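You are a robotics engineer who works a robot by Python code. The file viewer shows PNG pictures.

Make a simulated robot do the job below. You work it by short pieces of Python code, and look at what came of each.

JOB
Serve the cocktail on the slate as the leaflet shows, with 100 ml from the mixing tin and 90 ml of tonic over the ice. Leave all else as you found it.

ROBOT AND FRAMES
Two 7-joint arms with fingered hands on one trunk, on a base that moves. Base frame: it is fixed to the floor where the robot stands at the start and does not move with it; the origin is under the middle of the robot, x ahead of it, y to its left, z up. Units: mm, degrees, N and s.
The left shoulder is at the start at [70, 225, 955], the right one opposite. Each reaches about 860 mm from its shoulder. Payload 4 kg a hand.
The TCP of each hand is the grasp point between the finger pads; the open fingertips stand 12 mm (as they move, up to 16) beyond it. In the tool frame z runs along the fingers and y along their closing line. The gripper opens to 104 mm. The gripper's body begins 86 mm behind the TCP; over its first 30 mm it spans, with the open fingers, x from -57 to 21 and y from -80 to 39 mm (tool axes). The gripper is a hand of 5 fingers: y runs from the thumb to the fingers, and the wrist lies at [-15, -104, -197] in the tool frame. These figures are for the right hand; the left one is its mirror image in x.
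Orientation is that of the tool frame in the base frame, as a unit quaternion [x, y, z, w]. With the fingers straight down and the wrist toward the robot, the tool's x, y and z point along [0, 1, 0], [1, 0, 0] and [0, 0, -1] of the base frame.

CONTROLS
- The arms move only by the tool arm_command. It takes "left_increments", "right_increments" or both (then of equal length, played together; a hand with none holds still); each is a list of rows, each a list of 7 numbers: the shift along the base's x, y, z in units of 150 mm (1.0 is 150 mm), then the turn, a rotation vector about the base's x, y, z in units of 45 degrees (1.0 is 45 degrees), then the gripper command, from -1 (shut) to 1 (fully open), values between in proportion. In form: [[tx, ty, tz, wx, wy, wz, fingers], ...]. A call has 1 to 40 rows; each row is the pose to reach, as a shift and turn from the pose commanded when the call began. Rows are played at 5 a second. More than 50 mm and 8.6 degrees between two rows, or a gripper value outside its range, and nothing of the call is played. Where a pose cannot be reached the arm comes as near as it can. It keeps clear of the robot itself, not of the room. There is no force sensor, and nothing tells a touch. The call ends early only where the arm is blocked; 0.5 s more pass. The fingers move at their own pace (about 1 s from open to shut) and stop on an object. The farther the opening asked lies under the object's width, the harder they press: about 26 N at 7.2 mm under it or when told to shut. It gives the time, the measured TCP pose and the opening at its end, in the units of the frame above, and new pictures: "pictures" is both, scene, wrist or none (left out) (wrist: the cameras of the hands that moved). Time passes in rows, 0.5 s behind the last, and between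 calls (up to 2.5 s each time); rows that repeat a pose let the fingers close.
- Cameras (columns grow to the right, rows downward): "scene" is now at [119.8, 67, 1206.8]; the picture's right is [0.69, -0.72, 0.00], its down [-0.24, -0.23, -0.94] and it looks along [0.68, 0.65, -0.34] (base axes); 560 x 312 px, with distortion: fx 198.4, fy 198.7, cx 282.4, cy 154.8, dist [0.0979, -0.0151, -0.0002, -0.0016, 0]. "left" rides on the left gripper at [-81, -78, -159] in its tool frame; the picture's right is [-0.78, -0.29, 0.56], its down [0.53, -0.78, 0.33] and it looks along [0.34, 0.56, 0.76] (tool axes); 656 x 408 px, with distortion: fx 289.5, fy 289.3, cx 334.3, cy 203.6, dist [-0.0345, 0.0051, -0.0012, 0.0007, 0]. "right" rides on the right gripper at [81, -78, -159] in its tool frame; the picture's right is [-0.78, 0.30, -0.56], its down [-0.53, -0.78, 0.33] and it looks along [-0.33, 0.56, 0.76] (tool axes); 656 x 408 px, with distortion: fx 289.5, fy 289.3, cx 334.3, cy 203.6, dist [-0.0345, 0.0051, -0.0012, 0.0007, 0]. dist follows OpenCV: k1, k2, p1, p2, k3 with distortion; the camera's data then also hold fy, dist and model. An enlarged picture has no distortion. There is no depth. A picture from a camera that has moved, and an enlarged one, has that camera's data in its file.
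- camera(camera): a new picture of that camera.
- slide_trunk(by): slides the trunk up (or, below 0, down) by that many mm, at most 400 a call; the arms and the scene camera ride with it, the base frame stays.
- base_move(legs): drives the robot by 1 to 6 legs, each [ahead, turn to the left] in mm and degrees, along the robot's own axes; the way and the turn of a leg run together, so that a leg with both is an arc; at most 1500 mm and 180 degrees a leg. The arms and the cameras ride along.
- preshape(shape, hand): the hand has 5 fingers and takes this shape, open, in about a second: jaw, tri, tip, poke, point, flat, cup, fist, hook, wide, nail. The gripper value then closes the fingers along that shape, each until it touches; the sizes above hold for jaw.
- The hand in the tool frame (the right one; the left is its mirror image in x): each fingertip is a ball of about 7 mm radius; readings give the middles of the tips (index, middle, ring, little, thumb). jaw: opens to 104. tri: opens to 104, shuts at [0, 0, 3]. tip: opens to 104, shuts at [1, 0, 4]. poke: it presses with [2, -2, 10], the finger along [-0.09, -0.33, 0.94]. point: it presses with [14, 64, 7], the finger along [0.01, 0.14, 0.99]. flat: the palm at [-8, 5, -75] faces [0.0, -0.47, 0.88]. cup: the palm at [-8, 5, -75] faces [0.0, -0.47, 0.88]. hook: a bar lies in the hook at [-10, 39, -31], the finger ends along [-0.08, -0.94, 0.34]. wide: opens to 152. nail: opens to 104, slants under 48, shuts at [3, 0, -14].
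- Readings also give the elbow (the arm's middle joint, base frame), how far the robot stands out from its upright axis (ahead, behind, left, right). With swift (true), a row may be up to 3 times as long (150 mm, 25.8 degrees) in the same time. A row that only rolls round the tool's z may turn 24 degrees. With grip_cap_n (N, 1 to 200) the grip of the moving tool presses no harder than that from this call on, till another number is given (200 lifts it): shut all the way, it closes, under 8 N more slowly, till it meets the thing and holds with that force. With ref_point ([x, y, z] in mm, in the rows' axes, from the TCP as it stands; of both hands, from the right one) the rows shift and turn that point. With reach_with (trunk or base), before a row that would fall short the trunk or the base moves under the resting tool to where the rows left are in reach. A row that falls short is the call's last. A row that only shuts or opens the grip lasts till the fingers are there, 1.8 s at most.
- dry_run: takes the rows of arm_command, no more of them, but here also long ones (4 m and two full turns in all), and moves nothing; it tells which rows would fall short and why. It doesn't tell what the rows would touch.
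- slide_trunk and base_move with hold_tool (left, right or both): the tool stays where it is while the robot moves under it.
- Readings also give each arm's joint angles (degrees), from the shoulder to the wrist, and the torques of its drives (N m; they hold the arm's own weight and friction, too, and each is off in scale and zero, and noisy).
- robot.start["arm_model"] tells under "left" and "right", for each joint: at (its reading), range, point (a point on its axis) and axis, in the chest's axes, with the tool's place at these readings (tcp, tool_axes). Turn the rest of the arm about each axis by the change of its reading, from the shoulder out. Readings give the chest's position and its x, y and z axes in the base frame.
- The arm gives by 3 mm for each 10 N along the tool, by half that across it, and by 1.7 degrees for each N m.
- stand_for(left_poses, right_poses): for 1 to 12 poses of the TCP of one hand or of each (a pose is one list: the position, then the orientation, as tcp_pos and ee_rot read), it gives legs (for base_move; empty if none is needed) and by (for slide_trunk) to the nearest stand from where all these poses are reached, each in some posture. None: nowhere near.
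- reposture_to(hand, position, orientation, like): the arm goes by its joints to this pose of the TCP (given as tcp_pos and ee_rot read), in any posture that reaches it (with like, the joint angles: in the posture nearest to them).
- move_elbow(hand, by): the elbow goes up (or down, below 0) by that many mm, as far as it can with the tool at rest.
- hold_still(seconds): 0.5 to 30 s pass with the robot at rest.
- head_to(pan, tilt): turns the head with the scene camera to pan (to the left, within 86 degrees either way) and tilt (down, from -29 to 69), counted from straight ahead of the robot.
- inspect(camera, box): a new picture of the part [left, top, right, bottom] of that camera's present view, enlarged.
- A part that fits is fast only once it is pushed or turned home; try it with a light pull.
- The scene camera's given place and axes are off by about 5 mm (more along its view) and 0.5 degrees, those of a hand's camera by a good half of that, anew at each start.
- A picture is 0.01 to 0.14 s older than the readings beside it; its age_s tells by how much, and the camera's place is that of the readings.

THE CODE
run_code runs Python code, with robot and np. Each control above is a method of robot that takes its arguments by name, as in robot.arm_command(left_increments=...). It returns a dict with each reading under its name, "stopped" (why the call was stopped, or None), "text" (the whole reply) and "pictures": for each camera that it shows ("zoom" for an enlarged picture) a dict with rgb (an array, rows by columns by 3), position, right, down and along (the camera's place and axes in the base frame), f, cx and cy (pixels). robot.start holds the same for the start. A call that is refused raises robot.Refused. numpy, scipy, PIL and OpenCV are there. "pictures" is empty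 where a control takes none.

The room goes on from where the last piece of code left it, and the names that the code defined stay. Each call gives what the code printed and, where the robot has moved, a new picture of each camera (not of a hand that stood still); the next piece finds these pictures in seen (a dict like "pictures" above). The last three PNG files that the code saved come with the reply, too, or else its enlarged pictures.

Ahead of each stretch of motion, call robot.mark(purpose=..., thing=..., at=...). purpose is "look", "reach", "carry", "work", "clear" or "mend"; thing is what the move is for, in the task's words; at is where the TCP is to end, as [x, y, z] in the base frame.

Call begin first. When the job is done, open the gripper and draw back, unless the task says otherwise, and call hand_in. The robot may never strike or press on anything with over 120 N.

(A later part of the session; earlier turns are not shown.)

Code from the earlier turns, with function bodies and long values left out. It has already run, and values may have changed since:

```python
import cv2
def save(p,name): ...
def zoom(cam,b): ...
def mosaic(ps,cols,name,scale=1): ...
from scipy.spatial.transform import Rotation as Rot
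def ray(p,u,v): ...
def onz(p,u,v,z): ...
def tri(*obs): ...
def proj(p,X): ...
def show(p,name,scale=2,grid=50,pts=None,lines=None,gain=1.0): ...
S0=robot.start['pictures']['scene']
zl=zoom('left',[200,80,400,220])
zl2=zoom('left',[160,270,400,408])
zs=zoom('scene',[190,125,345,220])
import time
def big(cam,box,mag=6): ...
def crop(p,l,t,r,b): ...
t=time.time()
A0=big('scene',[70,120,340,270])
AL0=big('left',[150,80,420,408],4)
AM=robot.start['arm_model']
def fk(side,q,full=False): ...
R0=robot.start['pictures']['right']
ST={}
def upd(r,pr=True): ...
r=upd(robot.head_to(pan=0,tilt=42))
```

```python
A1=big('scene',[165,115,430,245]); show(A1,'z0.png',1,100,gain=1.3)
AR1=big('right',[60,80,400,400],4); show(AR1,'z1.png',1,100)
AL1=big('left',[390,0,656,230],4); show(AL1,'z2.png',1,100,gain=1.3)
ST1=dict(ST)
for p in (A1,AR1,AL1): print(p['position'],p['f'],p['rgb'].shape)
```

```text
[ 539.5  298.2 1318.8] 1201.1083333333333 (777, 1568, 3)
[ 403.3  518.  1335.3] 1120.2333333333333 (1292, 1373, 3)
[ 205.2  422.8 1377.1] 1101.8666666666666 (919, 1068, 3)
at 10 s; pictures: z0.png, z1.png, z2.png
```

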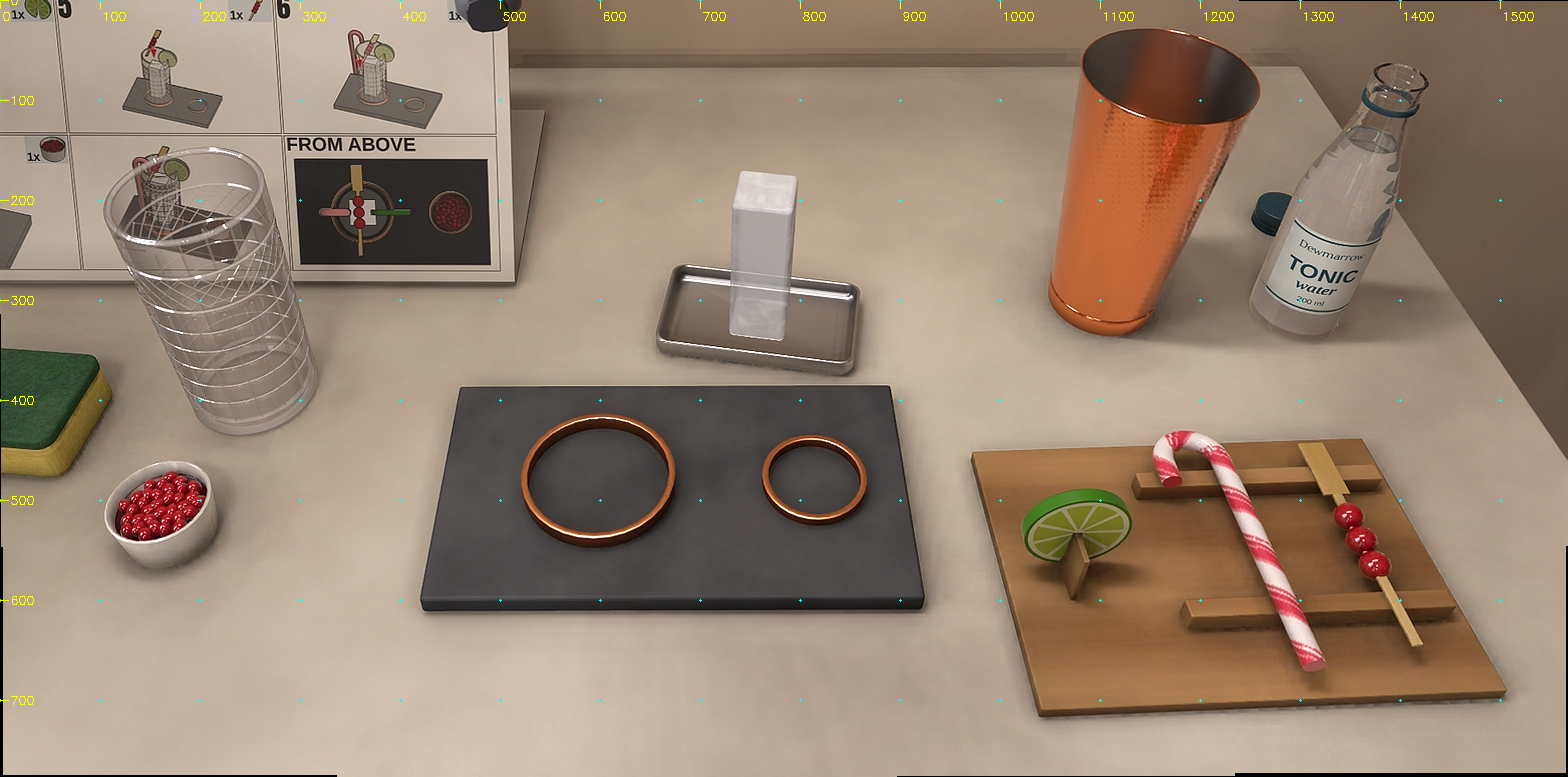

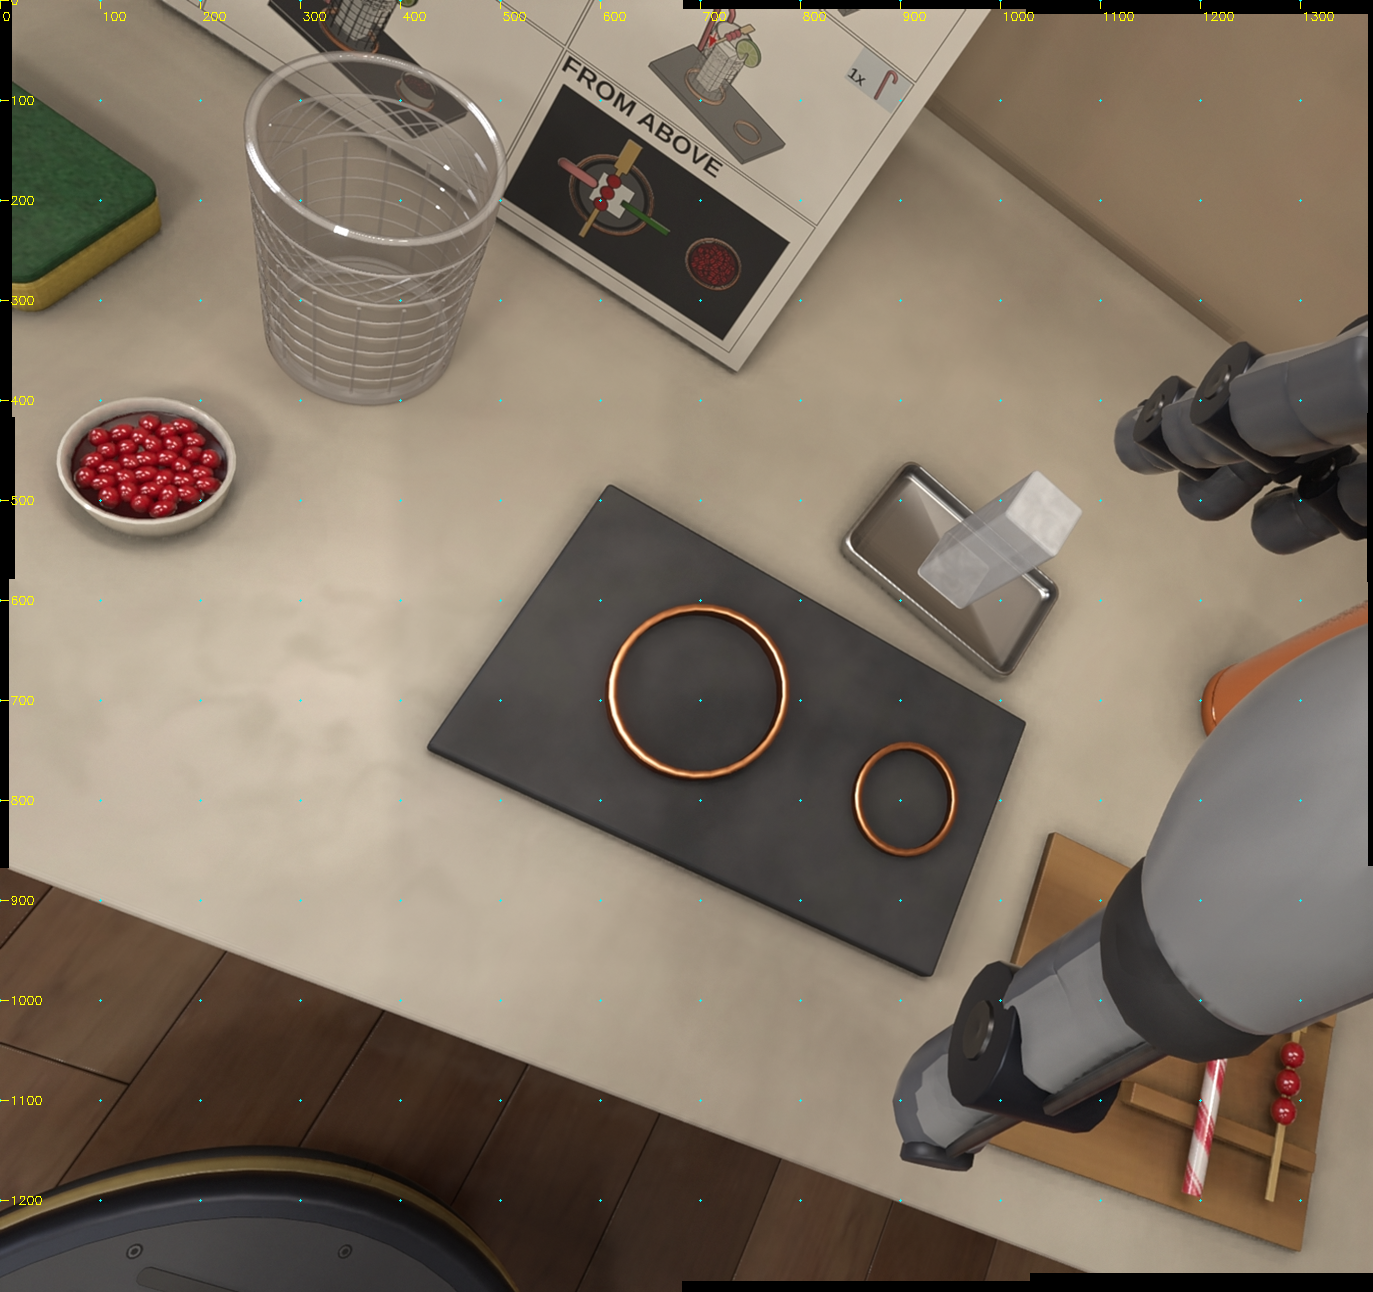

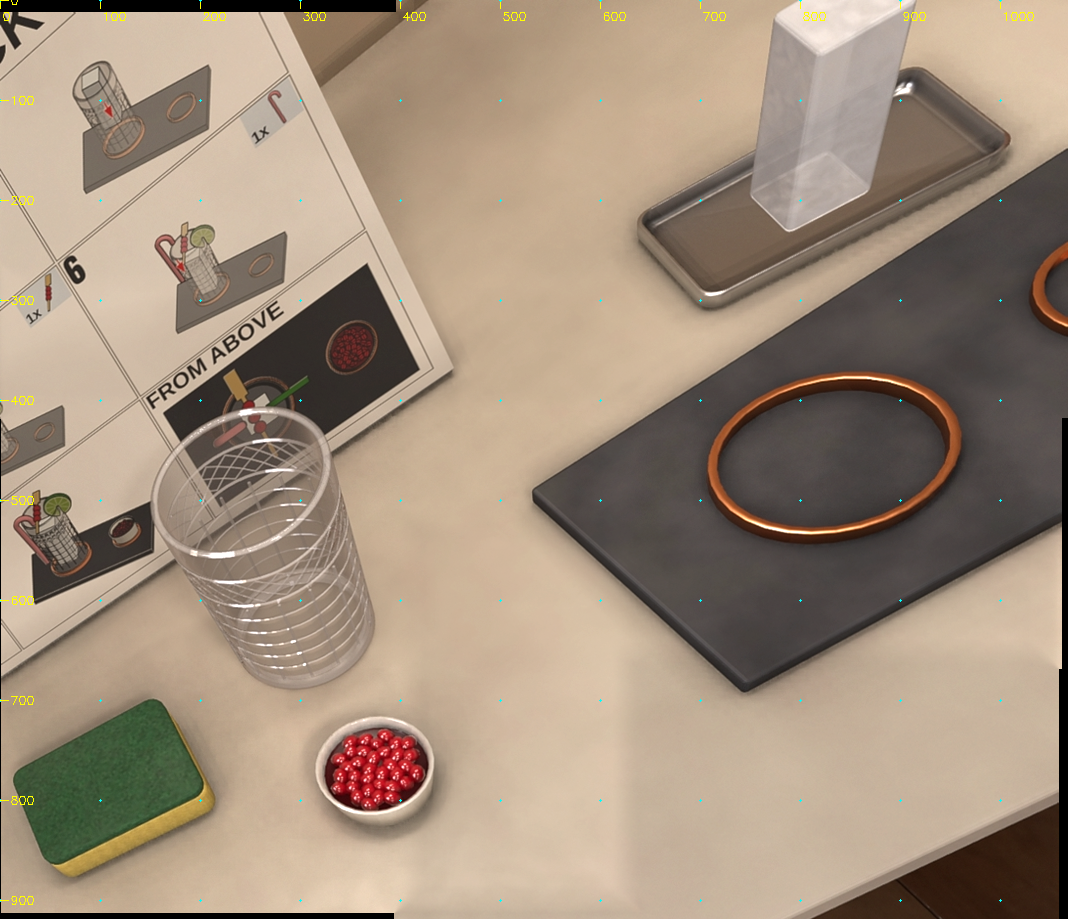

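```python
PIC=dict(A0=A0,A1=A1,AR1=AR1,AL1=AL1,AL0=AL0)
OBS={'A0':dict(sBL=(737,474),sBR=(1038,346),sFR=(1165,403),sFL=(859,562),lTR=(636,321.5),lBR=(671,413),bBL=(1117,351),bFL=(1268,411),bFR=(1427,311),c1=(1313,284),c2=(1327,288),c3=(1341,292),tip=(1385,305),tc=(1533,296)),
'A1':dict(sBL=(460,387),sBR=(890,386),sFR=(924,597),sFL=(421,599),lTL=(294,158),lTR=(487,159),lBR=(490,265),lBL=(300.5,264),bBL=(972,452),bFR=(1506,689),bFL=(1039,712),c1=(1349,516),c2=(1362,540),c3=(1375,564.5),tip=(1417,644)),
'AR1':dict(sBL=(610,485),sBR=(1026,722),sFR=(932,973),sFL=(427,746),lTL=(563,84),lTR=(789.5,242),lBR=(724,340),lBL=(503,196),bBL=(1053,832),bFR=(1302,1248),c1=(1292,1054),c2=(1287.5,1082),c3=(1283,1111),tip=(1269,1199)),
'AL1':dict(sBL=(532,491),sFL=(745,684),lTL=(163.5,412),lTR=(367.5,264),lBR=(419.5,370)),'AL0':{}}
for n,(p,u,v) in dict(tc=(zl,284.5,41),bFR=(zl,272.5,130),sBL=(zl2,302,235),tip=(zl,259,160),c3=(zl,225.5,191.5),lTR=(zl2,99.5,310),lBR=(zl2,202.5,283)).items():
    o,d=ray(p,u,v);OBS['AL0'][n]=tuple(proj(AL0,o+d*500)[0])
def sheet(items,name,r=14,s=6,cols=10,gain=1.4):
    ims=[]
    for lab,p,u,v in items:
        M=np.array([[s,0,s*(r-u)],[0,s,s*(r-v)]],float)
        im=cv2.warpAffine(np.clip(p['rgb']*gain,0,255).astype(np.uint8),M,(2*r*s,2*r*s),flags=cv2.INTER_CUBIC)
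        c=r*s
        for a,b in[((c-12,c),(c-3,c)),((c+3,c),(c+12,c)),((c,c-12),(c,c-3)),((c,c+3),(c,c+12))]: cv2.line(im,a,b,(0,255,0),1)
        cv2.putText(im,lab,(2,12),0,0.45,(0,255,255),1);im[-1]=0;im[:,-1]=0;ims.append(im)
    mosaic(ims,cols,name)
sheet([(k+' '+n,PIC[k],*uv) for k in OBS for n,uv in OBS[k].items()],'z0.png')
fa=zoom('scene',[210,135,255,163]); show(fa,'z1.png',2.5,0,gain=1.5)
fb=zoom('right',[180,88,260,165]); show(fb,'z2.png',2,0,gain=1.3)
```

```text
at 10 s; pictures: z0.png, z1.png, z2.png
```

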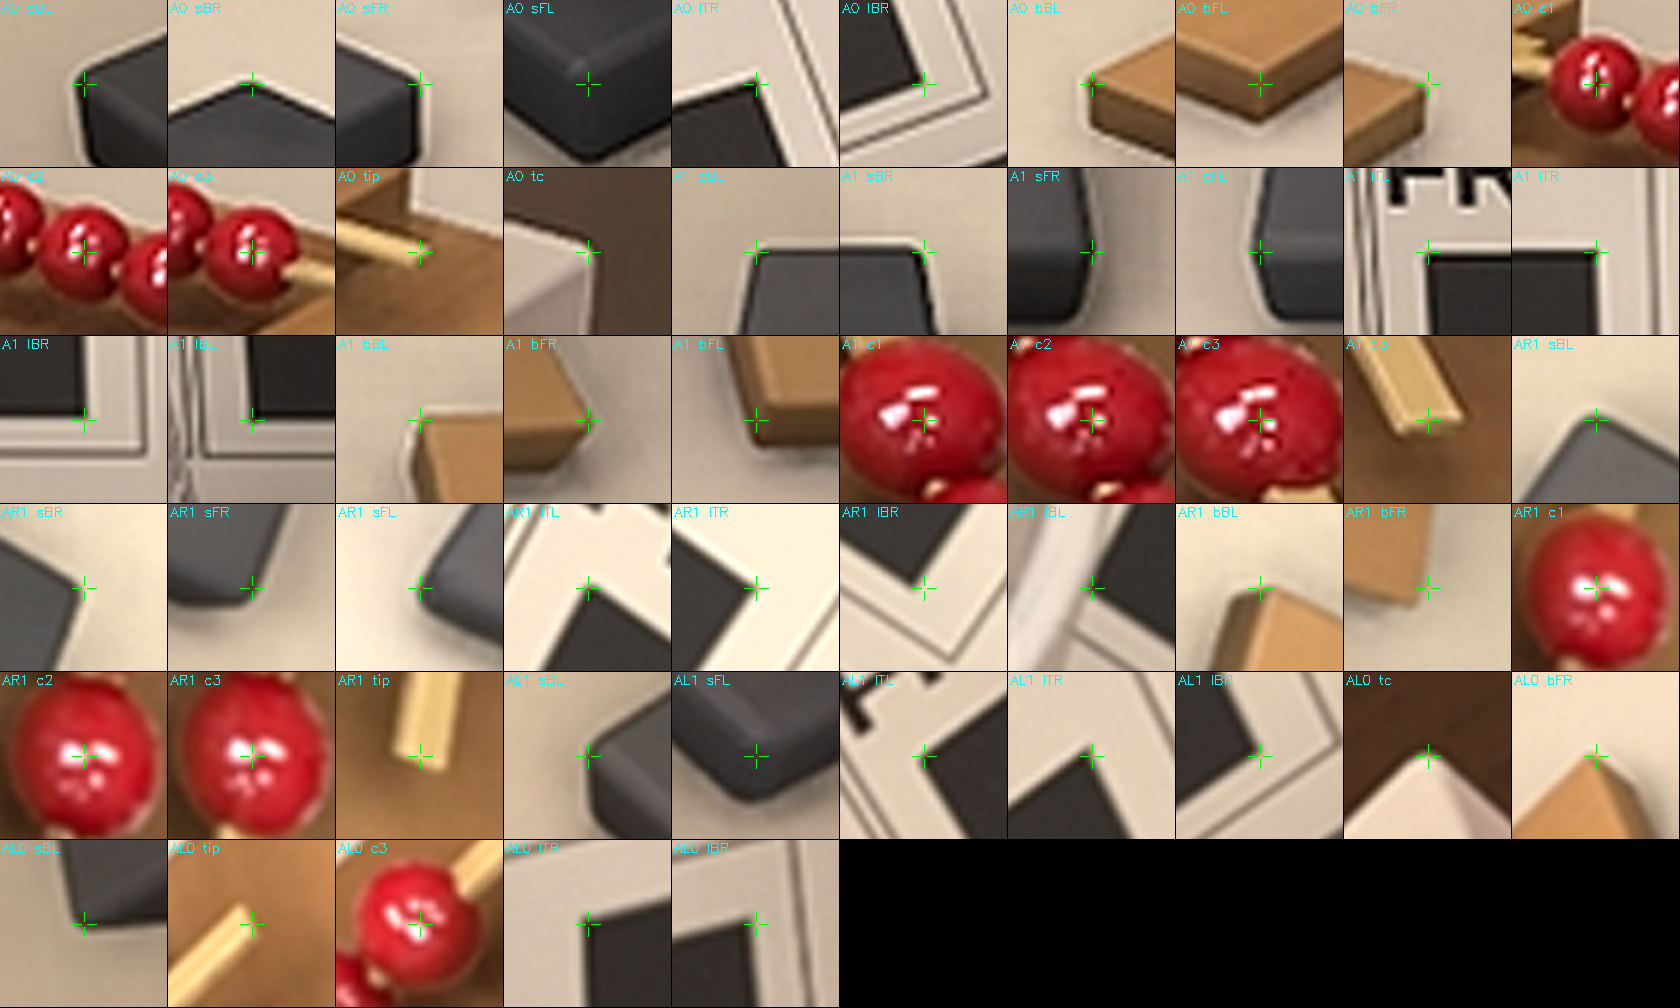

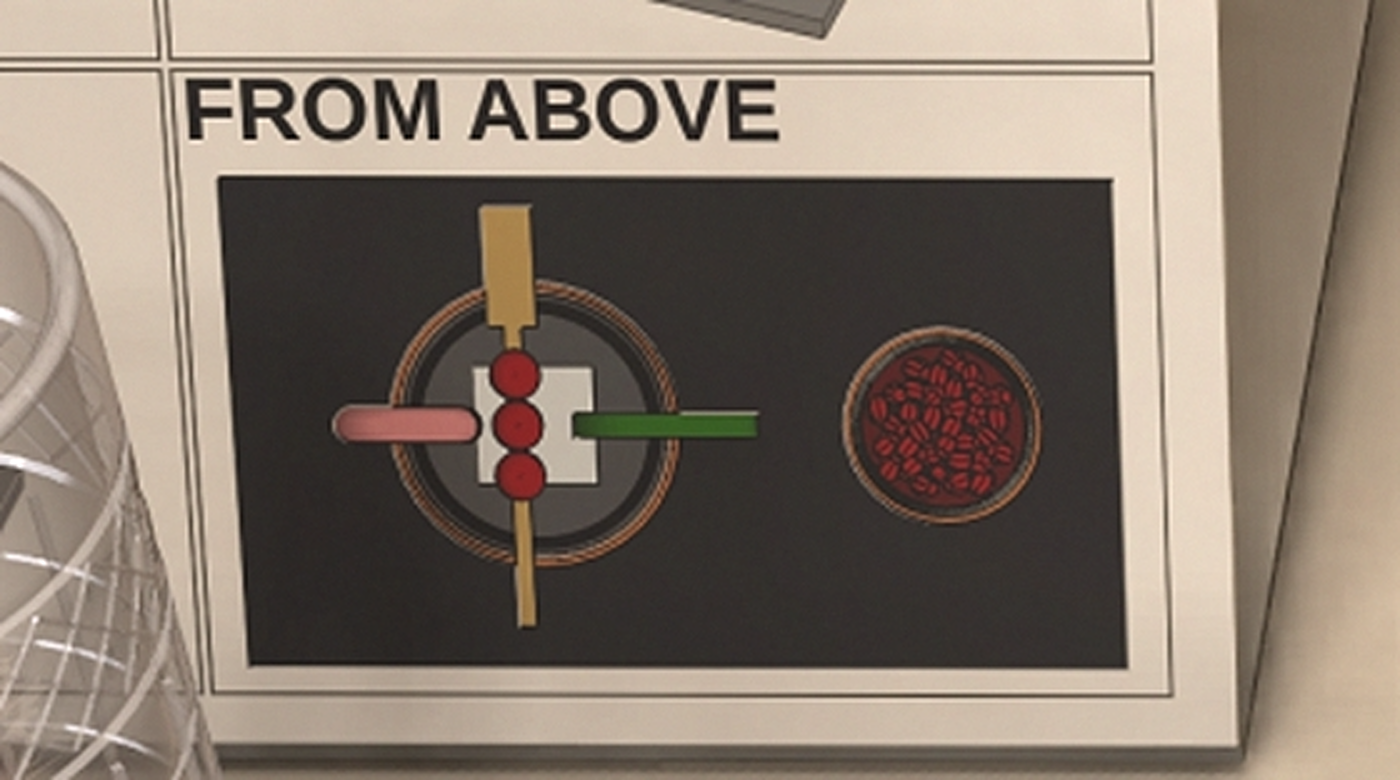

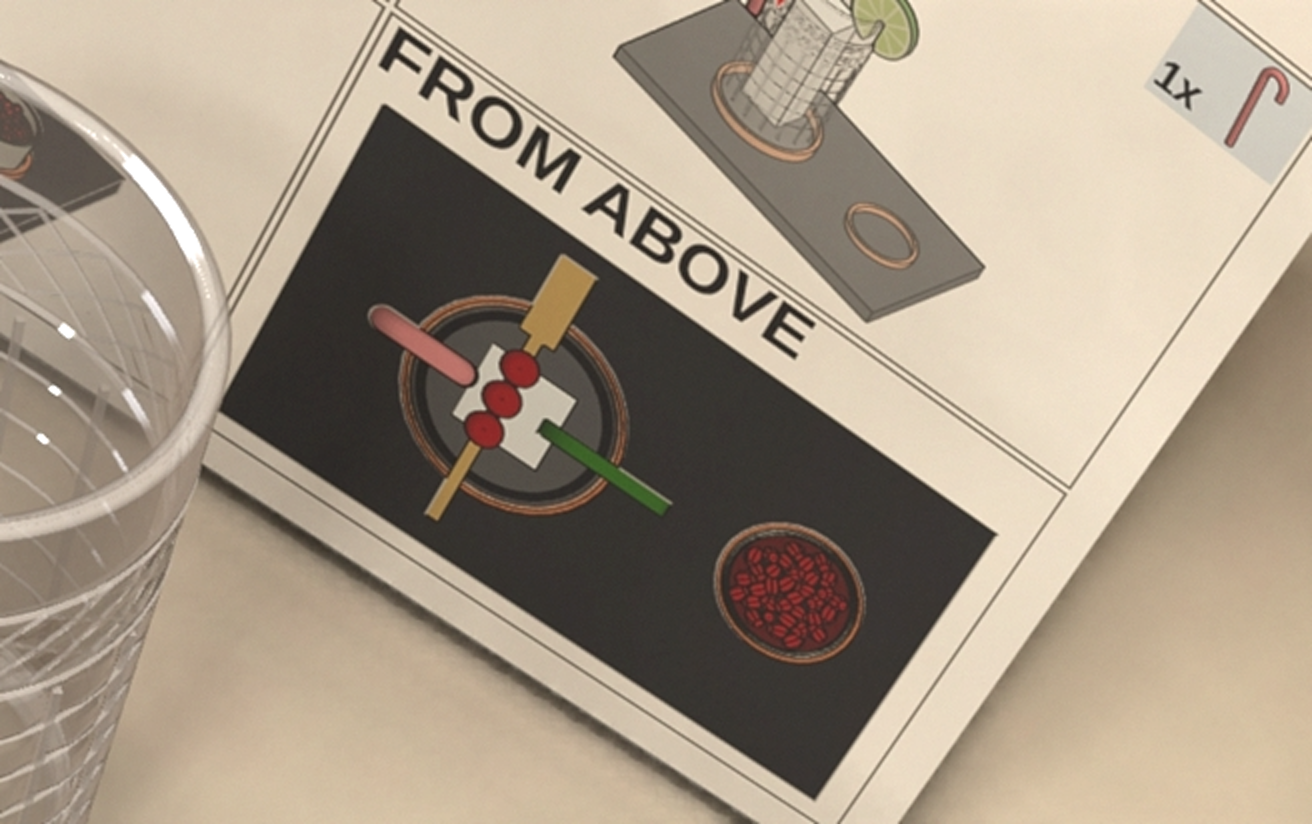

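```python
from scipy.optimize import least_squares
def adj(k,n,du,dv): u,v=OBS[k][n];OBS[k][n]=(u+du,v+dv)
for k,n,du,dv in [('A0','sBL',-1,-0.5),('A0','sBR',0,-0.5),('A0','sFL',-1,-1.5),('A0','sFR',0.5,0),('A0','lBR',-1,-0.3),('A0','bFL',-0.5,-2),('A0','bFR',-0.3,0.7),('A0','c2',0,0.3),('A0','c3',0,0.3),('A0','tc',0.5,-0.7),
 ('A1','sBL',-0.3,-0.8),('A1','sBR',0,-1),('A1','sFR',0,-1),('A1','sFL',-0.7,-1),('A1','lTL',0,0.4),('A1','lBR',0,-0.7),('A1','lBL',-0.3,-0.3),('A1','bBL',0,-0.8),('A1','bFR',0,0.5),('A1','bFL',1,-2.5),('A1','c1',-0.5,0),('A1','c2',-0.5,0),('A1','c3',-0.5,0),('A1','tip',1,0),
 ('AR1','sBL',0,-1),('AR1','sFR',-0.5,0.5),('AR1','sFL',0,-0.5),('AR1','lTR',-0.4,0),('AR1','lBR',-1.3,-0.3),('AR1','bBL',1.5,-0.3),('AR1','bFR',-1.5,2),('AR1','c1',0,0.7),('AR1','c3',0,-0.3),('AR1','tip',-0.5,0.7),
 ('AL1','sBL',0.3,-0.5),('AL1','sFL',-0.5,0),('AL1','lTR',-0.3,-0.3),('AL1','lBR',-0.7,-0.7),('AL0','tc',-1,-0.5),('AL0','bFR',-0.7,0.3),('AL0','sBL',-1.3,0.5),('AL0','tip',-0.7,-1.3),('AL0','c3',-0.3,0.5),('AL0','lTR',-0.7,-0.7),('AL0','lBR',-0.7,-1)]: adj(k,n,du,dv)
CAL={c:np.zeros(6) for c in('scene','left','right')}
def fix(p,cam=None,cal=None,extra=None):
    cam=cam or p['cam'];c=(cal or CAL)[cam].copy()
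    if extra is not None: c=c+extra
    src=p.get('raw',p)
    M=np.stack([src['right'],src['down'],src['along']],1).astype(float)
    U,_,Vt=np.linalg.svd(M);M=U@Vt
    q=dict(p);q['raw']={k:np.array(src[k],float) for k in('position','right','down','along')};q['cam']=cam
    q['position']=np.array(src['position'],float)+M@c[:3];M2=M@Rot.from_rotvec(np.radians(c[3:])).as_matrix()
    q['right'],q['down'],q['along']=M2.T;return q
EXTRA={}
KNOWN={}  # name -> (xyz,sigma)
def bundle(verbose=True):
    names=sorted({n for k in OBS for n in OBS[k] if sum(n in OBS[j] for j in OBS)>1 or n in KNOWN})
    X0=[np.array(KNOWN[n][0],float) if n in KNOWN else tri(*[(fix(PIC[k]),*OBS[k][n]) for k in OBS if n in OBS[k]])[0] for n in names]
    ks=list(OBS);cams=['scene','left','right']
    def un(x): return {c:x[6*i:6*i+6] for i,c in enumerate(cams)},{k:x[18+6*i:24+6*i] for i,k in enumerate(ks)},dict(zip(names,x[18+6*len(ks):].reshape(-1,3)))
    def res(x,det=False):
        cal,ex,P=un(x);o=[];D={}
        o+=list(cal['scene']/np.array([3.5,3.5,6,.35,.35,.35]))
        for c in cams[1:]: o+=list(cal[c]/np.array([2,2,3.5,.2,.2,.2]))
        for k in ks:
            o+=list(ex[k]/np.array([.4,.4,.4,.06,.06,.06]))
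            q=fix(PIC[k],cal=cal,extra=ex[k]);ns=[n for n in OBS[k] if n in P]
            e=proj(q,[P[n] for n in ns])-np.array([OBS[k][n] for n in ns]);o+=list(e.ravel()/0.8);D[k]=dict(zip(ns,np.round(e,1).tolist()))
        for n in KNOWN: o+=list((P[n]-KNOWN[n][0])/KNOWN[n][1])
        for grp in LEVEL:
            z=np.array([P[n][2] for n in grp if n in P]);o+=list((z-z.mean())/0.3)
        return D if det else np.array(o)
    s=least_squares(res,np.concatenate([np.concatenate([CAL[c] for c in cams]),np.zeros(6*len(ks)),np.ravel(X0)]),loss='soft_l1',f_scale=2)
    cal,ex,P=un(s.x);CAL.update({c:cal[c].copy() for c in cal});EXTRA.update(ex)
    sd=np.sqrt(np.diag(np.linalg.inv(s.jac.T@s.jac)));cs,_,Ps=un(sd)
    if verbose:
        for c in cams: print(c,np.round(cal[c],2).tolist(),'+-',np.round(cs[c],2).tolist())
        for k in ks: print(k,np.round(ex[k],2).tolist(),{n:e for n,e in res(s.x,True)[k].items() if max(map(abs,e))>1.2})
        for n in names: print(n,P[n],Ps[n])
    return P
LEVEL=[['sBL','sBR','sFR','sFL'],['bBL','bFL','bFR'],['c1','c2','c3']]
P=bundle()
```

```text
scene [-2.76, 2.15, -0.4, 0.52, -0.12, -0.06] +- [1.87, 1.96, 1.92, 0.12, 0.15, 0.1]
left [0.59, 1.89, 0.04, -0.13, 0.04, -0.06] +- [1.44, 1.25, 1.49, 0.11, 0.12, 0.11]
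right [0.61, -1.78, 2.3, -0.02, 0.06, 0.13] +- [1.56, 1.46, 1.65, 0.14, 0.15, 0.12]
A0 [-0.13, -0.01, 0.12, 0.0, -0.02, 0.02] {}
A1 [0.1, 0.04, -0.12, 0.01, 0.02, -0.02] {'sFL': [-0.7, 1.6]}
AR1 [0.02, -0.07, 0.03, -0.0, 0.0, 0.01] {}
AL1 [-0.03, 0.11, 0.02, -0.03, -0.01, -0.0] {}
AL0 [0.06, -0.04, -0.02, 0.02, 0.01, -0.0] {}
bBL [674.2 718.4 791.9] [2.6 1.8 2.6]
bFL [684.8 570.3 792. ] [2.6 1.4 2.6]
bFR [902.7 587.4 791.9] [3.8 1.7 2.7]
c1 [856.6 672.2 805.9] [3.6 1.9 2.7]
c2 [857.7 658.  805.8] [3.6 1.8 2.7]
c3 [858.7 643.7 805.9] [3.6 1.8 2.7]
lBL [265.5 850.2 798.4] [1.5 2.4 3.1]
lBR [386.5 853.1 799.2] [1.6 2.1 2.5]
lTL [264.9 883.  857.9] [1.4 2.2 2.4]
lTR [385.7 886.5 858. ] [1.6 2.1 2.3]
sBL [385.1 752.8 795.6] [1.4 1.6 2.4]
sBR [632.4 762.4 795.6] [2.4 1.8 2.4]
sFL [390.3 614.7 795.7] [1.3 1.1 2.4]
sFR [637.3 625.1 795.5] [2.3 1.4 2.4]
tc [1012.6  550.2  783.6] [5.7 2.4 3.3]
tip [861.8 600.5 806.6] [3.6 1.7 2.7]
at 10 s; pictures: none, as the robot has not moved
```

```python
def F(k): return fix(PIC[k],extra=EXTRA.get(k))
def circ(c,r,n=90,R=None):
    t=np.linspace(0,2*np.pi,n+1);q=r*np.stack([np.cos(t),np.sin(t),0*t],1)
    if R is not None: q=q@R.T
    return np.array(c,float)+q
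def segd(uv,pt):
    a=uv[:-1];b=uv[1:];d=b-a;t=np.clip(((pt-a)*d).sum(1)/np.maximum((d*d).sum(1),1e-9),0,1);q=a+t[:,None]*d
    e=np.linalg.norm(q-pt,axis=1);i=e.argmin();return e[i]*np.sign(d[i,0]*(pt-q[i])[1]-d[i,1]*(pt-q[i])[0])
def fitc(obs,x0,fixed={}):
    def full(x):
        x=x.copy()
        for i,v in fixed.items(): x[i]=v
        return x
    ps={k:F(k) if isinstance(k,str) else k for k in obs}
    def res(x):
        y=full(x);o=[]
        for k,pts in obs.items():
            uv=proj(ps[k],circ(y[:3],y[3],180));o+=[segd(uv,np.array(p,float)) for p in pts]
        return np.array(o+list((x-x0)*1e-4))
    s=least_squares(res,np.array(x0,float),loss='soft_l1');return full(s.x),round(float(np.sqrt(np.mean(s.fun[:-4]**2))),2)
C={}
C['rim']=fitc({'A0':[(391,348),(562,322),(510,305.5),(450,315),(440,371),(500,362),(540,344)],'A1':[(107,208),(263,185),(210,150),(150,163),(160,247),(220,235),(120,235)],'AR1':[(247,125),(502,175),(350,55),(440,85),(342,230),(420,240),(270,188)],'AL1':[(154,503),(329,460),(265,410),(197,554),(190,440),(280,528)]},[250,720,905,35])
C['gbot']=fitc({'A0':[(457,592),(500,605),(550,595),(590,568),(598,550)],'A1':[(198,415),(240,435),(285,424),(317,385)],'AR1':[(280,362),(320,393),(370,404),(420,392),(450,360)],'AL1':[(250,668),(295,688),(340,677),(372,638)]},[250,720,783,30])
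C['ring']=fitc({'A0':[(847.5,453),(973,438),(920,417.5),(900,479),(950,464),(870,428)],'A1':[(524.5,475),(672.5,470),(600,416.5),(598,535),(545,432),(655,433),(545,517),(652,515)],'AR1':[(610,690),(786,690),(698,607),(698,775),(636,631),(760,631),(636,750),(760,750)],'AL1':[(711,470),(957,432),(860,376),(800,531),(765,398),(910,503)]},[480,690,803,38])
C['ring2']=fitc({'A0':[(1009.5,391),(1085.5,387),(1050,373),(1045,406)],'A1':[(765,475),(864.5,478),(811,437.5),(818,517)],'AR1':[(855,797),(954,800),(905,745),(906,853)]},[590,690,800,25])
C['dish']=fitc({'A0':[(499.5,633),(615,603),(580,588),(540,655),(590,638),(530,602)],'A1':[(105,515),(213,487),(175,461),(140,543),(195,521),(128,475)],'AR1':[(57.5,459),(236,462),(146,397),(148,526)],'AL1':[(316,767),(434,765),(377,716),(373,816)]},[240,640,805,24])
C['tin']=fitc({'A1':[(1082,62),(1259.5,92),(1150,28.5),(1200,123),(1120,106),(1220,47)],'A0':[(1152,94),(1120,85),(1120,105.5)]},[770,830,955,45])
C['tinb']=fitc({'A1':[(1052,305),(1075,327),(1110,336),(1140,329)],'A0':[(1069,280),(1085,290),(1105,292),(1130,287)]},[770,830,783,30])
C['bot']=fitc({'A1':[(1373,76),(1428.5,81),(1397,63),(1405,94)],'A0':[(1186,69),(1215,68),(1200,65),(1200,72.5)]},[890,830,950,13])
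C['botb']=fitc({'A1':[(1253,310),(1275,330),(1305,339),(1335,328)],'A0':[(1176,247),(1200,256),(1226,250)]},[890,830,783,24])
for k in C: print(k,C[k])
Ls=[circ(c[0][:3],c[0][3]) for c in C.values()]
show(F('A1'),'z0.png',1,100,lines=Ls,gain=1.3);show(F('A0'),'z1.png',1,100,lines=Ls,gain=1.3)
print('ice top')
for a,b,c in [((874,233),(740,170.5),(1037,470)),((917,226),(797.5,176),(1082,512)),((934,234),(795,213),(1055,558)),((890,242),(734,208),(1005,517))]:
    print(tri((F('A0'),*a),(F('A1'),*b),(F('AR1'),*c)))
print('ice bot')
for a,b,c,d in [((900,374),(729.5,334),(918,572),(788,231)),((943,363),(783.5,340),(961,608),(870,191))]:
    print(tri((F('A0'),*a),(F('A1'),*b),(F('AR1'),*c),(F('AL1'),*d)))
```

```text
rim (array([262.7, 756.3, 931.5,  37.8]), 2.92)
gbot (array([263.4, 756.2, 786. ,  34.8]), 1.18)
ring (array([471.5, 686.9, 805.7,  39.2]), 1.15)
ring2 (array([585.7, 691.2, 801.6,  26.3]), 0.69)
dish (array([249.9, 656.5, 811.8,  25.9]), 0.87)
tin (array([771.9, 845.9, 956.7,  45.5]), 0.87)
tinb (array([772.5, 846.6, 786.4,  31.6]), 0.23)
bot (array([889.7, 838.6, 961.3,  14. ]), 0.65)
botb (array([892.8, 842.6, 784.8,  24.9]), 0.41)
ice top
(array([543.4, 835.4, 893.7]), [0.4, 0.7, 0.6])
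(array([576.1, 831.6, 892.2]), [1.0, 0.5, 0.6])
(array([572.4, 799.5, 893.6]), [1.3, 1.5, 0.7])
(array([538.8, 801.7, 895.5]), [2.8, 2.2, 0.6])
ice bot
(array([539.5, 807. , 789.6]), [2.2, 0.9, 1.0, 1.1])
(array([572.3, 802.8, 788.6]), [0.4, 0.0, 0.2, 0.6])
at 10 s; pictures: z0.png, z1.png
```

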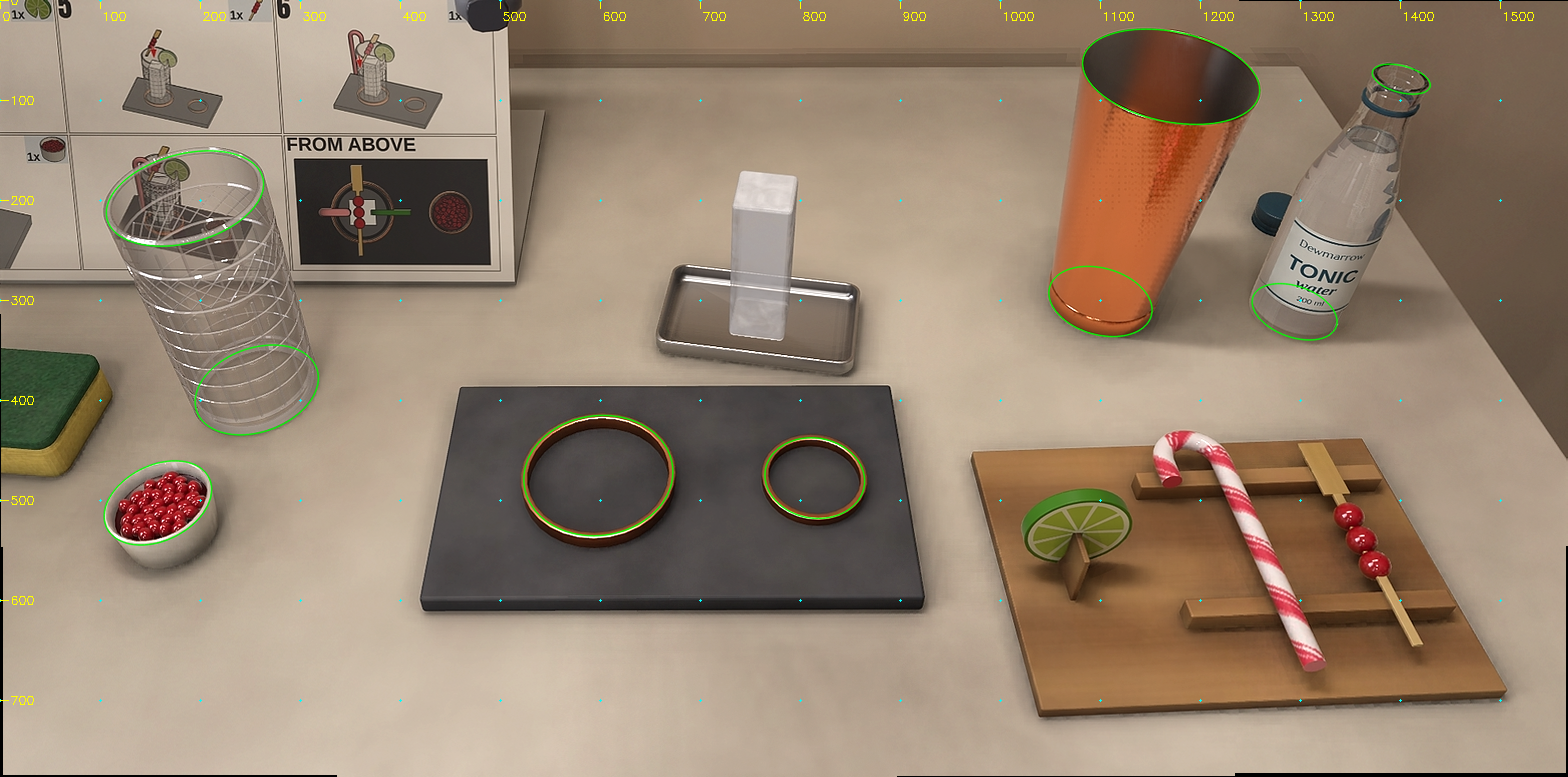

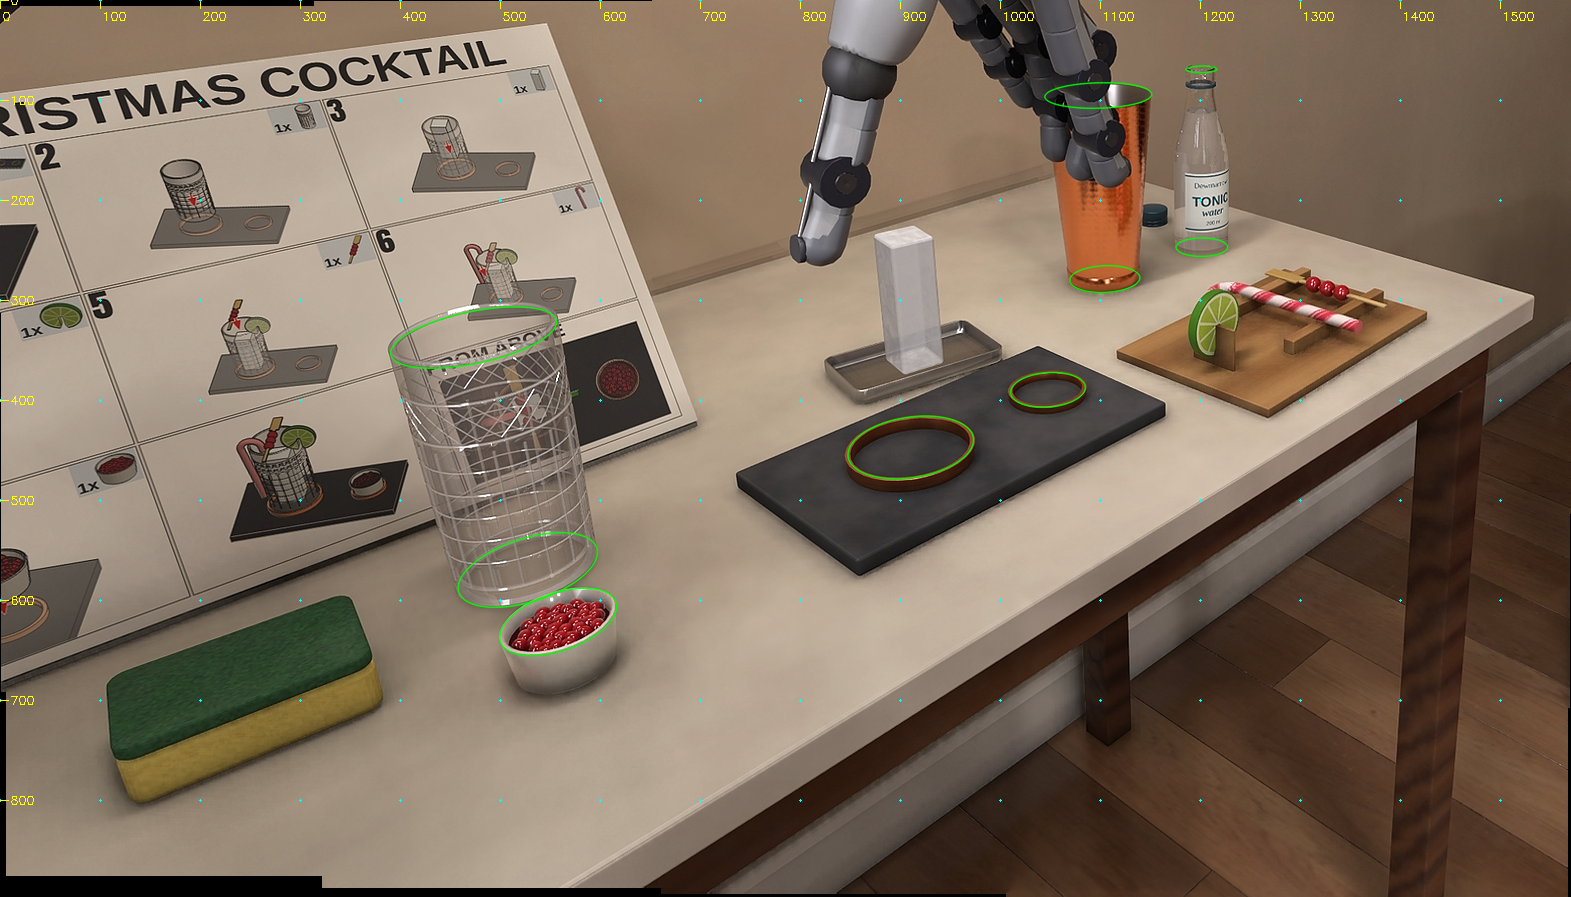

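```python
from scipy.interpolate import PchipInterpolator
from scipy.spatial.transform import Slerp, RotationSpline
def pose(s): return np.array(ST[s+'_tcp_pos'],float),Rot.from_quat(ST[s+'_ee_rot'])
def RZ(a): return Rot.from_euler('z',a,degrees=True)
def RV(ax,a): ax=np.array(ax,float);return Rot.from_rotvec(ax/np.linalg.norm(ax)*np.radians(a))
def hd(a): return np.array([np.cos(np.radians(a)),np.sin(np.radians(a)),0.])
UP=np.array([0,0,1.])
def sideR(s,h,pitch=0):
    z=hd(h);x=UP if s=='right' else -UP;R=Rot.from_matrix(np.stack([x,np.cross(z,x),z],1))
    return RV(np.cross(UP,z),pitch)*R
def downR(h):  # y (thumb->fingers) along heading h
    y=hd(h);z=-UP;return Rot.from_matrix(np.stack([np.cross(y,z),y,z],1))
def gv(w,mx=104.): return float(np.clip(2*w/mx-1,-1,1))
GRIP={'left':1.0,'right':1.0}
CMD={s:pose(s) for s in('left','right')}
def dense(start,wps,g0,blend=40):
    """polyline through waypoints (pos,rot,grip,speed) with rounded corners, finely sampled"""
    W=[(np.array(start[0],float),start[1],g0,1.)]
    for w in wps:
        w=list(w)+[None]*(4-len(w))
        W.append((W[-1][0] if w[0] is None else np.array(w[0],float),W[-1][1] if w[1] is None else w[1],W[-1][2] if w[2] is None else w[2],w[3] or 1.))
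    Pp=[W[0][0]];Q=[W[0][1].as_quat()];G=[g0];V=[W[1][3]]
    for a,b in zip(W[:-1],W[1:]):
        L=max(np.linalg.norm(b[0]-a[0]),np.degrees((b[1]*a[1].inv()).magnitude())*5.5,1e-3);n=max(2,int(np.ceil(L)))
        t=np.arange(1,n+1)/n;Rs=Slerp([0,1],Rot.concatenate([a[1],b[1]]))(t).as_quat()
        for i in range(n):
            q=Rs[i]*(1 if Rs[i]@Q[-1]>0 else -1);Pp.append(a[0]+t[i]*(b[0]-a[0]));Q.append(q);G.append(a[2]+t[i]*(b[2]-a[2]));V.append(b[3])
    D=np.hstack([Pp,Q]);n=len(D);Sm=D.copy()
    for i in range(n):
        k=int(min(blend,i,n-1-i));Sm[i]=D[i-k:i+k+1].mean(0)
    return Sm[:,:3],Rot.from_quat(Sm[:,3:]),np.array(G),np.array(V)
def timing(Pp,Rs,V,vmax=44,acc=16):
    ds=np.maximum(np.maximum(np.linalg.norm(np.diff(Pp,axis=0),axis=1),np.degrees((Rs[1:]*Rs[:-1].inv()).magnitude())*5.6),1e-4)
    v=np.minimum(V*vmax,vmax).astype(float);v[0]=v[-1]=min(3,v[0],v[-1])
    for i in range(1,len(v)): v[i]=min(v[i],np.sqrt(v[i-1]**2+2*acc*ds[i-1]))
    for i in range(len(v)-2,-1,-1): v[i]=min(v[i],np.sqrt(v[i+1]**2+2*acc*0.7*ds[i]))
    return np.concatenate([[0],np.cumsum(ds/((v[1:]+v[:-1])/2))])
def plan(left=None,right=None,blend=40,vmax=44,acc=16,hold=0):
    T={}
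    for s,w in(('left',left),('right',right)):
        if w is None: continue
        Pp,Rs,G,V=dense(CMD[s],w,GRIP[s],blend);T[s]=(Pp,Rs,G,timing(Pp,Rs,V,vmax,acc))
    n=max(1,int(np.ceil(max(t[3][-1] for t in T.values())-0.1)));out={}
    for s,(Pp,Rs,G,tt) in T.items():
        ti=np.arange(1,n+1)/n*tt[-1];ix=np.interp(ti,tt,np.arange(len(tt)))
        p=np.stack([np.interp(ix,np.arange(len(tt)),Pp[:,j]) for j in range(3)],1);R=Slerp(np.arange(len(tt)),Rs)(np.minimum(ix,len(tt)-1));g=np.interp(ix,np.arange(len(tt)),G)
        out[s]=[(p[i],R[i],float(g[i])) for i in range(n)];out[s]+=[out[s][-1]]*hold
    return out
def rows(s,tr):
    p0,R0=CMD[s];return [[*map(float,(p-p0)/150),*map(float,np.degrees((R*R0.inv()).as_rotvec())/45),float(np.clip(g,-1,1))] for p,R,g in tr]
def dry(pl):
    r=robot.dry_run(**{s+'_increments':rows(s,t if len(t)<=40 else t[1::2]+[t[-1]]) for s,t in pl.items()});print({s:len(t) for s,t in pl.items()},r['text']);return r
def play(pl,pr=True,**kw):
    n=len(next(iter(pl.values())));k=int(np.ceil(n/40));m=int(np.ceil(n/k))
    for i in range(0,n,m):
        r=robot.arm_command(**{s+'_increments':rows(s,t[i:i+m]) for s,t in pl.items()},**kw);upd(r,False)
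        for s,t in pl.items():
            p,R,g=t[i:i+m][-1];CMD[s]=(np.array(p),R);GRIP[s]=g
        bad=r['stopped'] or any(np.linalg.norm(pose(s)[0]-CMD[s][0])>8 for s in pl)
        if bad:
            print('!!',r['text'])
            for s in pl: CMD[s]=pose(s)
            raise RuntimeError('stopped short')
    if pr:
        for s in pl:
            p,R=pose(s);print(s,'t',r['time_s'],'tcp',p,'err',p-CMD[s][0],'rot err',np.degrees((R*CMD[s][1].inv()).as_rotvec()),'w',ST[s+'_gripper_width'],'q',ST[s+'_joint angles'],'el',ST[s+'_elbow'])
    return r
def grip(s,g,n=1,**kw):
    r=play({s:[(CMD[s][0],CMD[s][1],g)]*n},**kw);print('tips',ST[s+'_fingertips']);return r
def chest(): return np.array(ST['chest position'],float),np.array(ST['chest axes'],float).T
def ik(s,p,R,q0,ch=None,wq=0.02):
    c,M=ch or chest();pl=M.T@(np.array(p)-c);Rl=M.T@R.as_matrix();rg=np.array(AM[s]['range'])
    q=np.clip(np.array(q0,float),rg[:,0]+1,rg[:,1]-1)
    for it in range(60):
        P_,R_,pts,axs=fk(s,q,True);e=np.concatenate([pl-P_,200*Rot.from_matrix(Rl@R_.T).as_rotvec()])
        if np.linalg.norm(e)<0.05: break
        J=np.vstack([np.cross(axs,P_-pts).T,200*axs.T]);w=np.ones(7)
        for _ in range(3):
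            Jw=J*w;dq=w*(Jw.T@np.linalg.solve(Jw@Jw.T+np.eye(6)*(20+0.3*(e@e)),e));dq=np.degrees(dq)
            hit=((q+dq<rg[:,0])|(q+dq>rg[:,1]))&(w>0)
            if not hit.any(): break
            w[hit]=0
        q=np.clip(q+dq,rg[:,0],rg[:,1])
    return q,float(np.linalg.norm(e)),c+pts@M.T
def margin(s,q): rg=np.array(AM[s]['range']);return float(np.minimum(q-rg[:,0],rg[:,1]-q).min())
def follow(s,tr,q=None,ch=None,every=3):
    q=np.array(ST[s+'_joint angles'] if q is None else q,float)
    for i,t in enumerate(tr):
        q,e,pts=ik(s,t[0],t[1],q,ch)
        if every and(i%every==0 or i==len(tr)-1 or e>1): print(i,t[0],q,'e',round(e,1),'el',pts[3],'wr',pts[5])
    return q
GL=np.array([263,756.2,893.]);RG=sideR('left',55)
pl=plan(left=[(GL-115*hd(55)+[0,0,10],RG,1)])
r=dry(pl);print(r.keys())
follow('left',pl['left'])
```

```text
{'left': 16} every row is in reach
left fingertips at the last pose, as now bent (base frame): [[152.0, 698.0, 909.0], [152.0, 699.0, 892.0], [149.0, 696.0, 875.0], [141.0, 679.0, 860.0], [248.0, 630.0, 903.0]]
dict_keys(['stopped', 'text', 'every row is in reach', 'left fingertips at the last pose, as now bent (base frame)', 'pictures'])
0 [ 122.7  501.7 1211.5] [ 35.3 117.8   6.1 108.8 118.1 -83.8  20.9] e 0.0 el [  28.9  142.  1242. ] wr [ 107.4  393.5 1406.6]
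3 [ 137.5  533.5 1150.3] [ 61.  109.9 -24.1 119.9 109.8 -70.   37.5] e 0.0 el [   6.9  132.7 1170.1] wr [  89.   393.4 1317.7]
6 [ 154.9  571.  1078.1] [ 67.2 117.5 -54.4 130.9 100.1 -34.   54.5] e 0.0 el [  21.    92.9 1167.5] wr [  85.4  395.3 1197.7]
9 [ 172.3  608.5 1005.9] [ 91.7 111.8 -99.2 135.3  34.5 -17.7 116.2] e 0.0 el [   6.8  111.4 1097. ] wr [ 104.5  404.9 1068.8]
12 [189.3 645.3 935.2] [ 128.   112.9 -146.   131.7   -7.9  -21.1  157.3] e 31.3 el [  11.5  132.7 1017.6] wr [125.8 419.3 981.2]
13 [193.3 654.  918.4] [ 127.8  112.7 -146.   130.9   -4.1  -20.7  157.3] e 53.8 el [  11.2  133.  1018.5] wr [122.4 420.3 979. ]
14 [195.9 659.6 907.7] [ 127.6  112.6 -146.   130.4   -1.7  -20.3  157.3] e 68.2 el [  11.   133.2 1019.1] wr [120.1 421.  977.4]
15 [197. 662. 903.] [ 127.5  112.6 -146.   130.2   -0.6  -20.1  157.3] e 74.4 el [  10.9  133.2 1019.3] wr [119.  421.3 976.7]
at 10 s; pictures: scene
```

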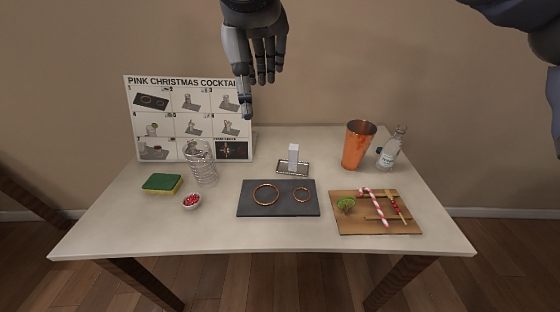

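```python
rng=np.random.default_rng(0)
def swivel(s,pts):
    S,E,W=pts[1],pts[3],pts[5];a=(W-S)/np.linalg.norm(W-S);d=-UP+a*a[2];d/=np.linalg.norm(d);o=np.cross(a,d)*(1 if s=='left' else -1);e=E-S
    return float(np.degrees(np.arctan2(e@o,e@d)))
def sols(s,p,R,n=120,ch=None,pr=True,bin=20):
    rg=np.array(AM[s]['range']);out={}
    for i in range(n):
        q,e,pts=ik(s,p,R,rng.uniform(rg[:,0],rg[:,1])*0.8,ch)
        if e<0.5:
            k=(int(q[5]>0),int(round(swivel(s,pts)/bin)))
            if k not in out or margin(s,q)>margin(s,out[k][0]): out[k]=(q,pts)
    if pr:
        for k in sorted(out): q,pts=out[k];print(k,q,'m',round(margin(s,q)),'sw',round(swivel(s,pts)),'el',pts[3])
    return out
o=sols('left',GL-115*hd(55)+[0,0,10],RG);print()
o=sols('left',[471.5,687,905],sideR('left',35))
```

```text
(0, -7) [  97.4   -5.7  146.6  123.5    0.9 -114.1  -55.8] m 0 sw -134 el [ 328.8  554.4 1129.1]
(0, -5) [  83.5  -21.2  130.7  123.5   20.1 -110.   -32.8] m 2 sw -110 el [ 412.8  537.8 1054.8]
(0, -1) [ -0.9 -12.8  39.5 123.5  57.  -49.3  32.9] m 10 sw -12 el [377.3 237.4 778.4]
(0, 0) [-11.1   2.9  27.2 123.5  53.4 -32.9  50. ] m 20 sw 10 el [292.9 178.1 776.9]
(0, 1) [-13.7   8.2  23.9 123.5  49.7 -28.1  57.6] m 20 sw 17 el [264.1 164.1 782.7]
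(0, 2) [-22.4  35.2   9.7 123.5 -13.6 -15.9 139.3] m 21 sw 50 el [126.8 135.5 848.2]
(0, 3) [-22.7  36.8   8.9 123.5 -18.3 -16.4 145.1] m 21 sw 52 el [119.8 135.9 853.5]
(0, 5) [  -4.8   79.1  -34.9  123.5  -57.   -49.6 -146.5] m 21 sw 102 el [  -4.8  225.2 1028.2]
(0, 6) [  33.9   83.2  -77.5  123.5  -56.6  -55.8 -141.4] m 21 sw 111 el [  -9.1  251.1 1057.2]
(1, -1) [   0.   -13.8   40.6  123.5 -123.    50.5 -148.2] m 9 sw -14 el [382.9 242.5 779.7]
(1, 0) [  -3.2   -9.9   36.9  123.5 -123.1   46.  -144.3] m 13 sw -8 el [362.  224.2 775.7]
(1, 1) [ -15.3   12.1   21.6  123.5 -134.1   24.7 -115.7] m 21 sw 22 el [243.1 155.6 788.6]
(1, 2) [ -18.6   21.    16.8  123.5 -149.4   18.4  -94.2] m 15 sw 33 el [196.  141.8 807.1]
(1, 3) [-23.4  40.7   6.9 123.5 151.3  18.  -22. ] m 13 sw 56 el [102.7 137.9 867.2]
(1, 4) [-24.5  54.5  -0.7 123.5 130.8  27.6   7.6] m 20 sw 73 el [ 50.6 155.5 920.5]
(1, 5) [-20.2  70.  -14.1 123.5 123.8  40.9  25.4] m 20 sw 91 el [  9.5 193.2 986.6]
(1, 6) [ 32.1  83.2 -75.6 123.5 123.4  55.6  38.5] m 20 sw 110 el [  -9.1  250.2 1056.4]

(0, -1) [ -8.4  -8.7  -6.7 122.6  28.6 -30.7  55.1] m 14 sw -12 el [370.2 198.7 778. ]
(0, 0) [ -6.1   3.8 -14.4 122.6  11.5 -26.   81.7] m 21 sw 3 el [301.1 208.8 773.4]
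(0, 1) [ -0.2  19.5 -26.  122.6 -16.4 -26.8 122.2] m 21 sw 22 el [215.  238.8 789.1]
(0, 2) [  7.   30.2 -36.9 122.6 -31.6 -32.4 147. ] m 21 sw 37 el [159.8 271.8 816.3]
(0, 3) [ 20.1  40.8 -53.8 122.6 -40.9 -41.8 168.2] m 4 sw 55 el [110.9 319.1 862.7]
(0, 4) [  59.5   47.6 -100.1  122.6  -43.7  -62.9 -163.4] m 9 sw 89 el [ 80.6 420.2 980.1]
(0, 5) [  68.4   46.  -110.4  122.6  -42.7  -67.4 -158.1] m 14 sw 96 el [  86.3  441.2 1007.3]
(0, 6) [  91.1   33.9 -138.3  122.6  -36.6  -81.8 -140.3] m 9 sw 121 el [ 135.7  501.1 1093.6]
(1, -1) [  -8.5   -9.    -6.5  122.6 -151.    30.9 -125.6] m 13 sw -13 el [372.  198.5 778.3]
(1, 0) [  -8.    -5.4   -8.7  122.6 -155.1   29.1 -118.7] m 9 sw -8 el [352.1 200.2 775.4]
(1, 2) [ 14.1  36.9 -46.3 122.6 141.9  37.7 -19.6] m 21 sw 48 el [128.2 299.1 842.3]
(1, 3) [ 18.   39.6 -51.3 122.6 139.9  40.5 -14.2] m 21 sw 52 el [116.1 312.6 855.9]
(1, 4) [ 44.6  47.9 -82.8 122.6 135.7  55.5   7.7] m 21 sw 77 el [ 80.6 385.3 937.1]
(1, 5) [  67.6   46.2 -109.4  122.6  137.2   67.    21.4] m 21 sw 95 el [  85.4  439.1 1004.7]
at 10 s; pictures: none, as the robot has not moved
```

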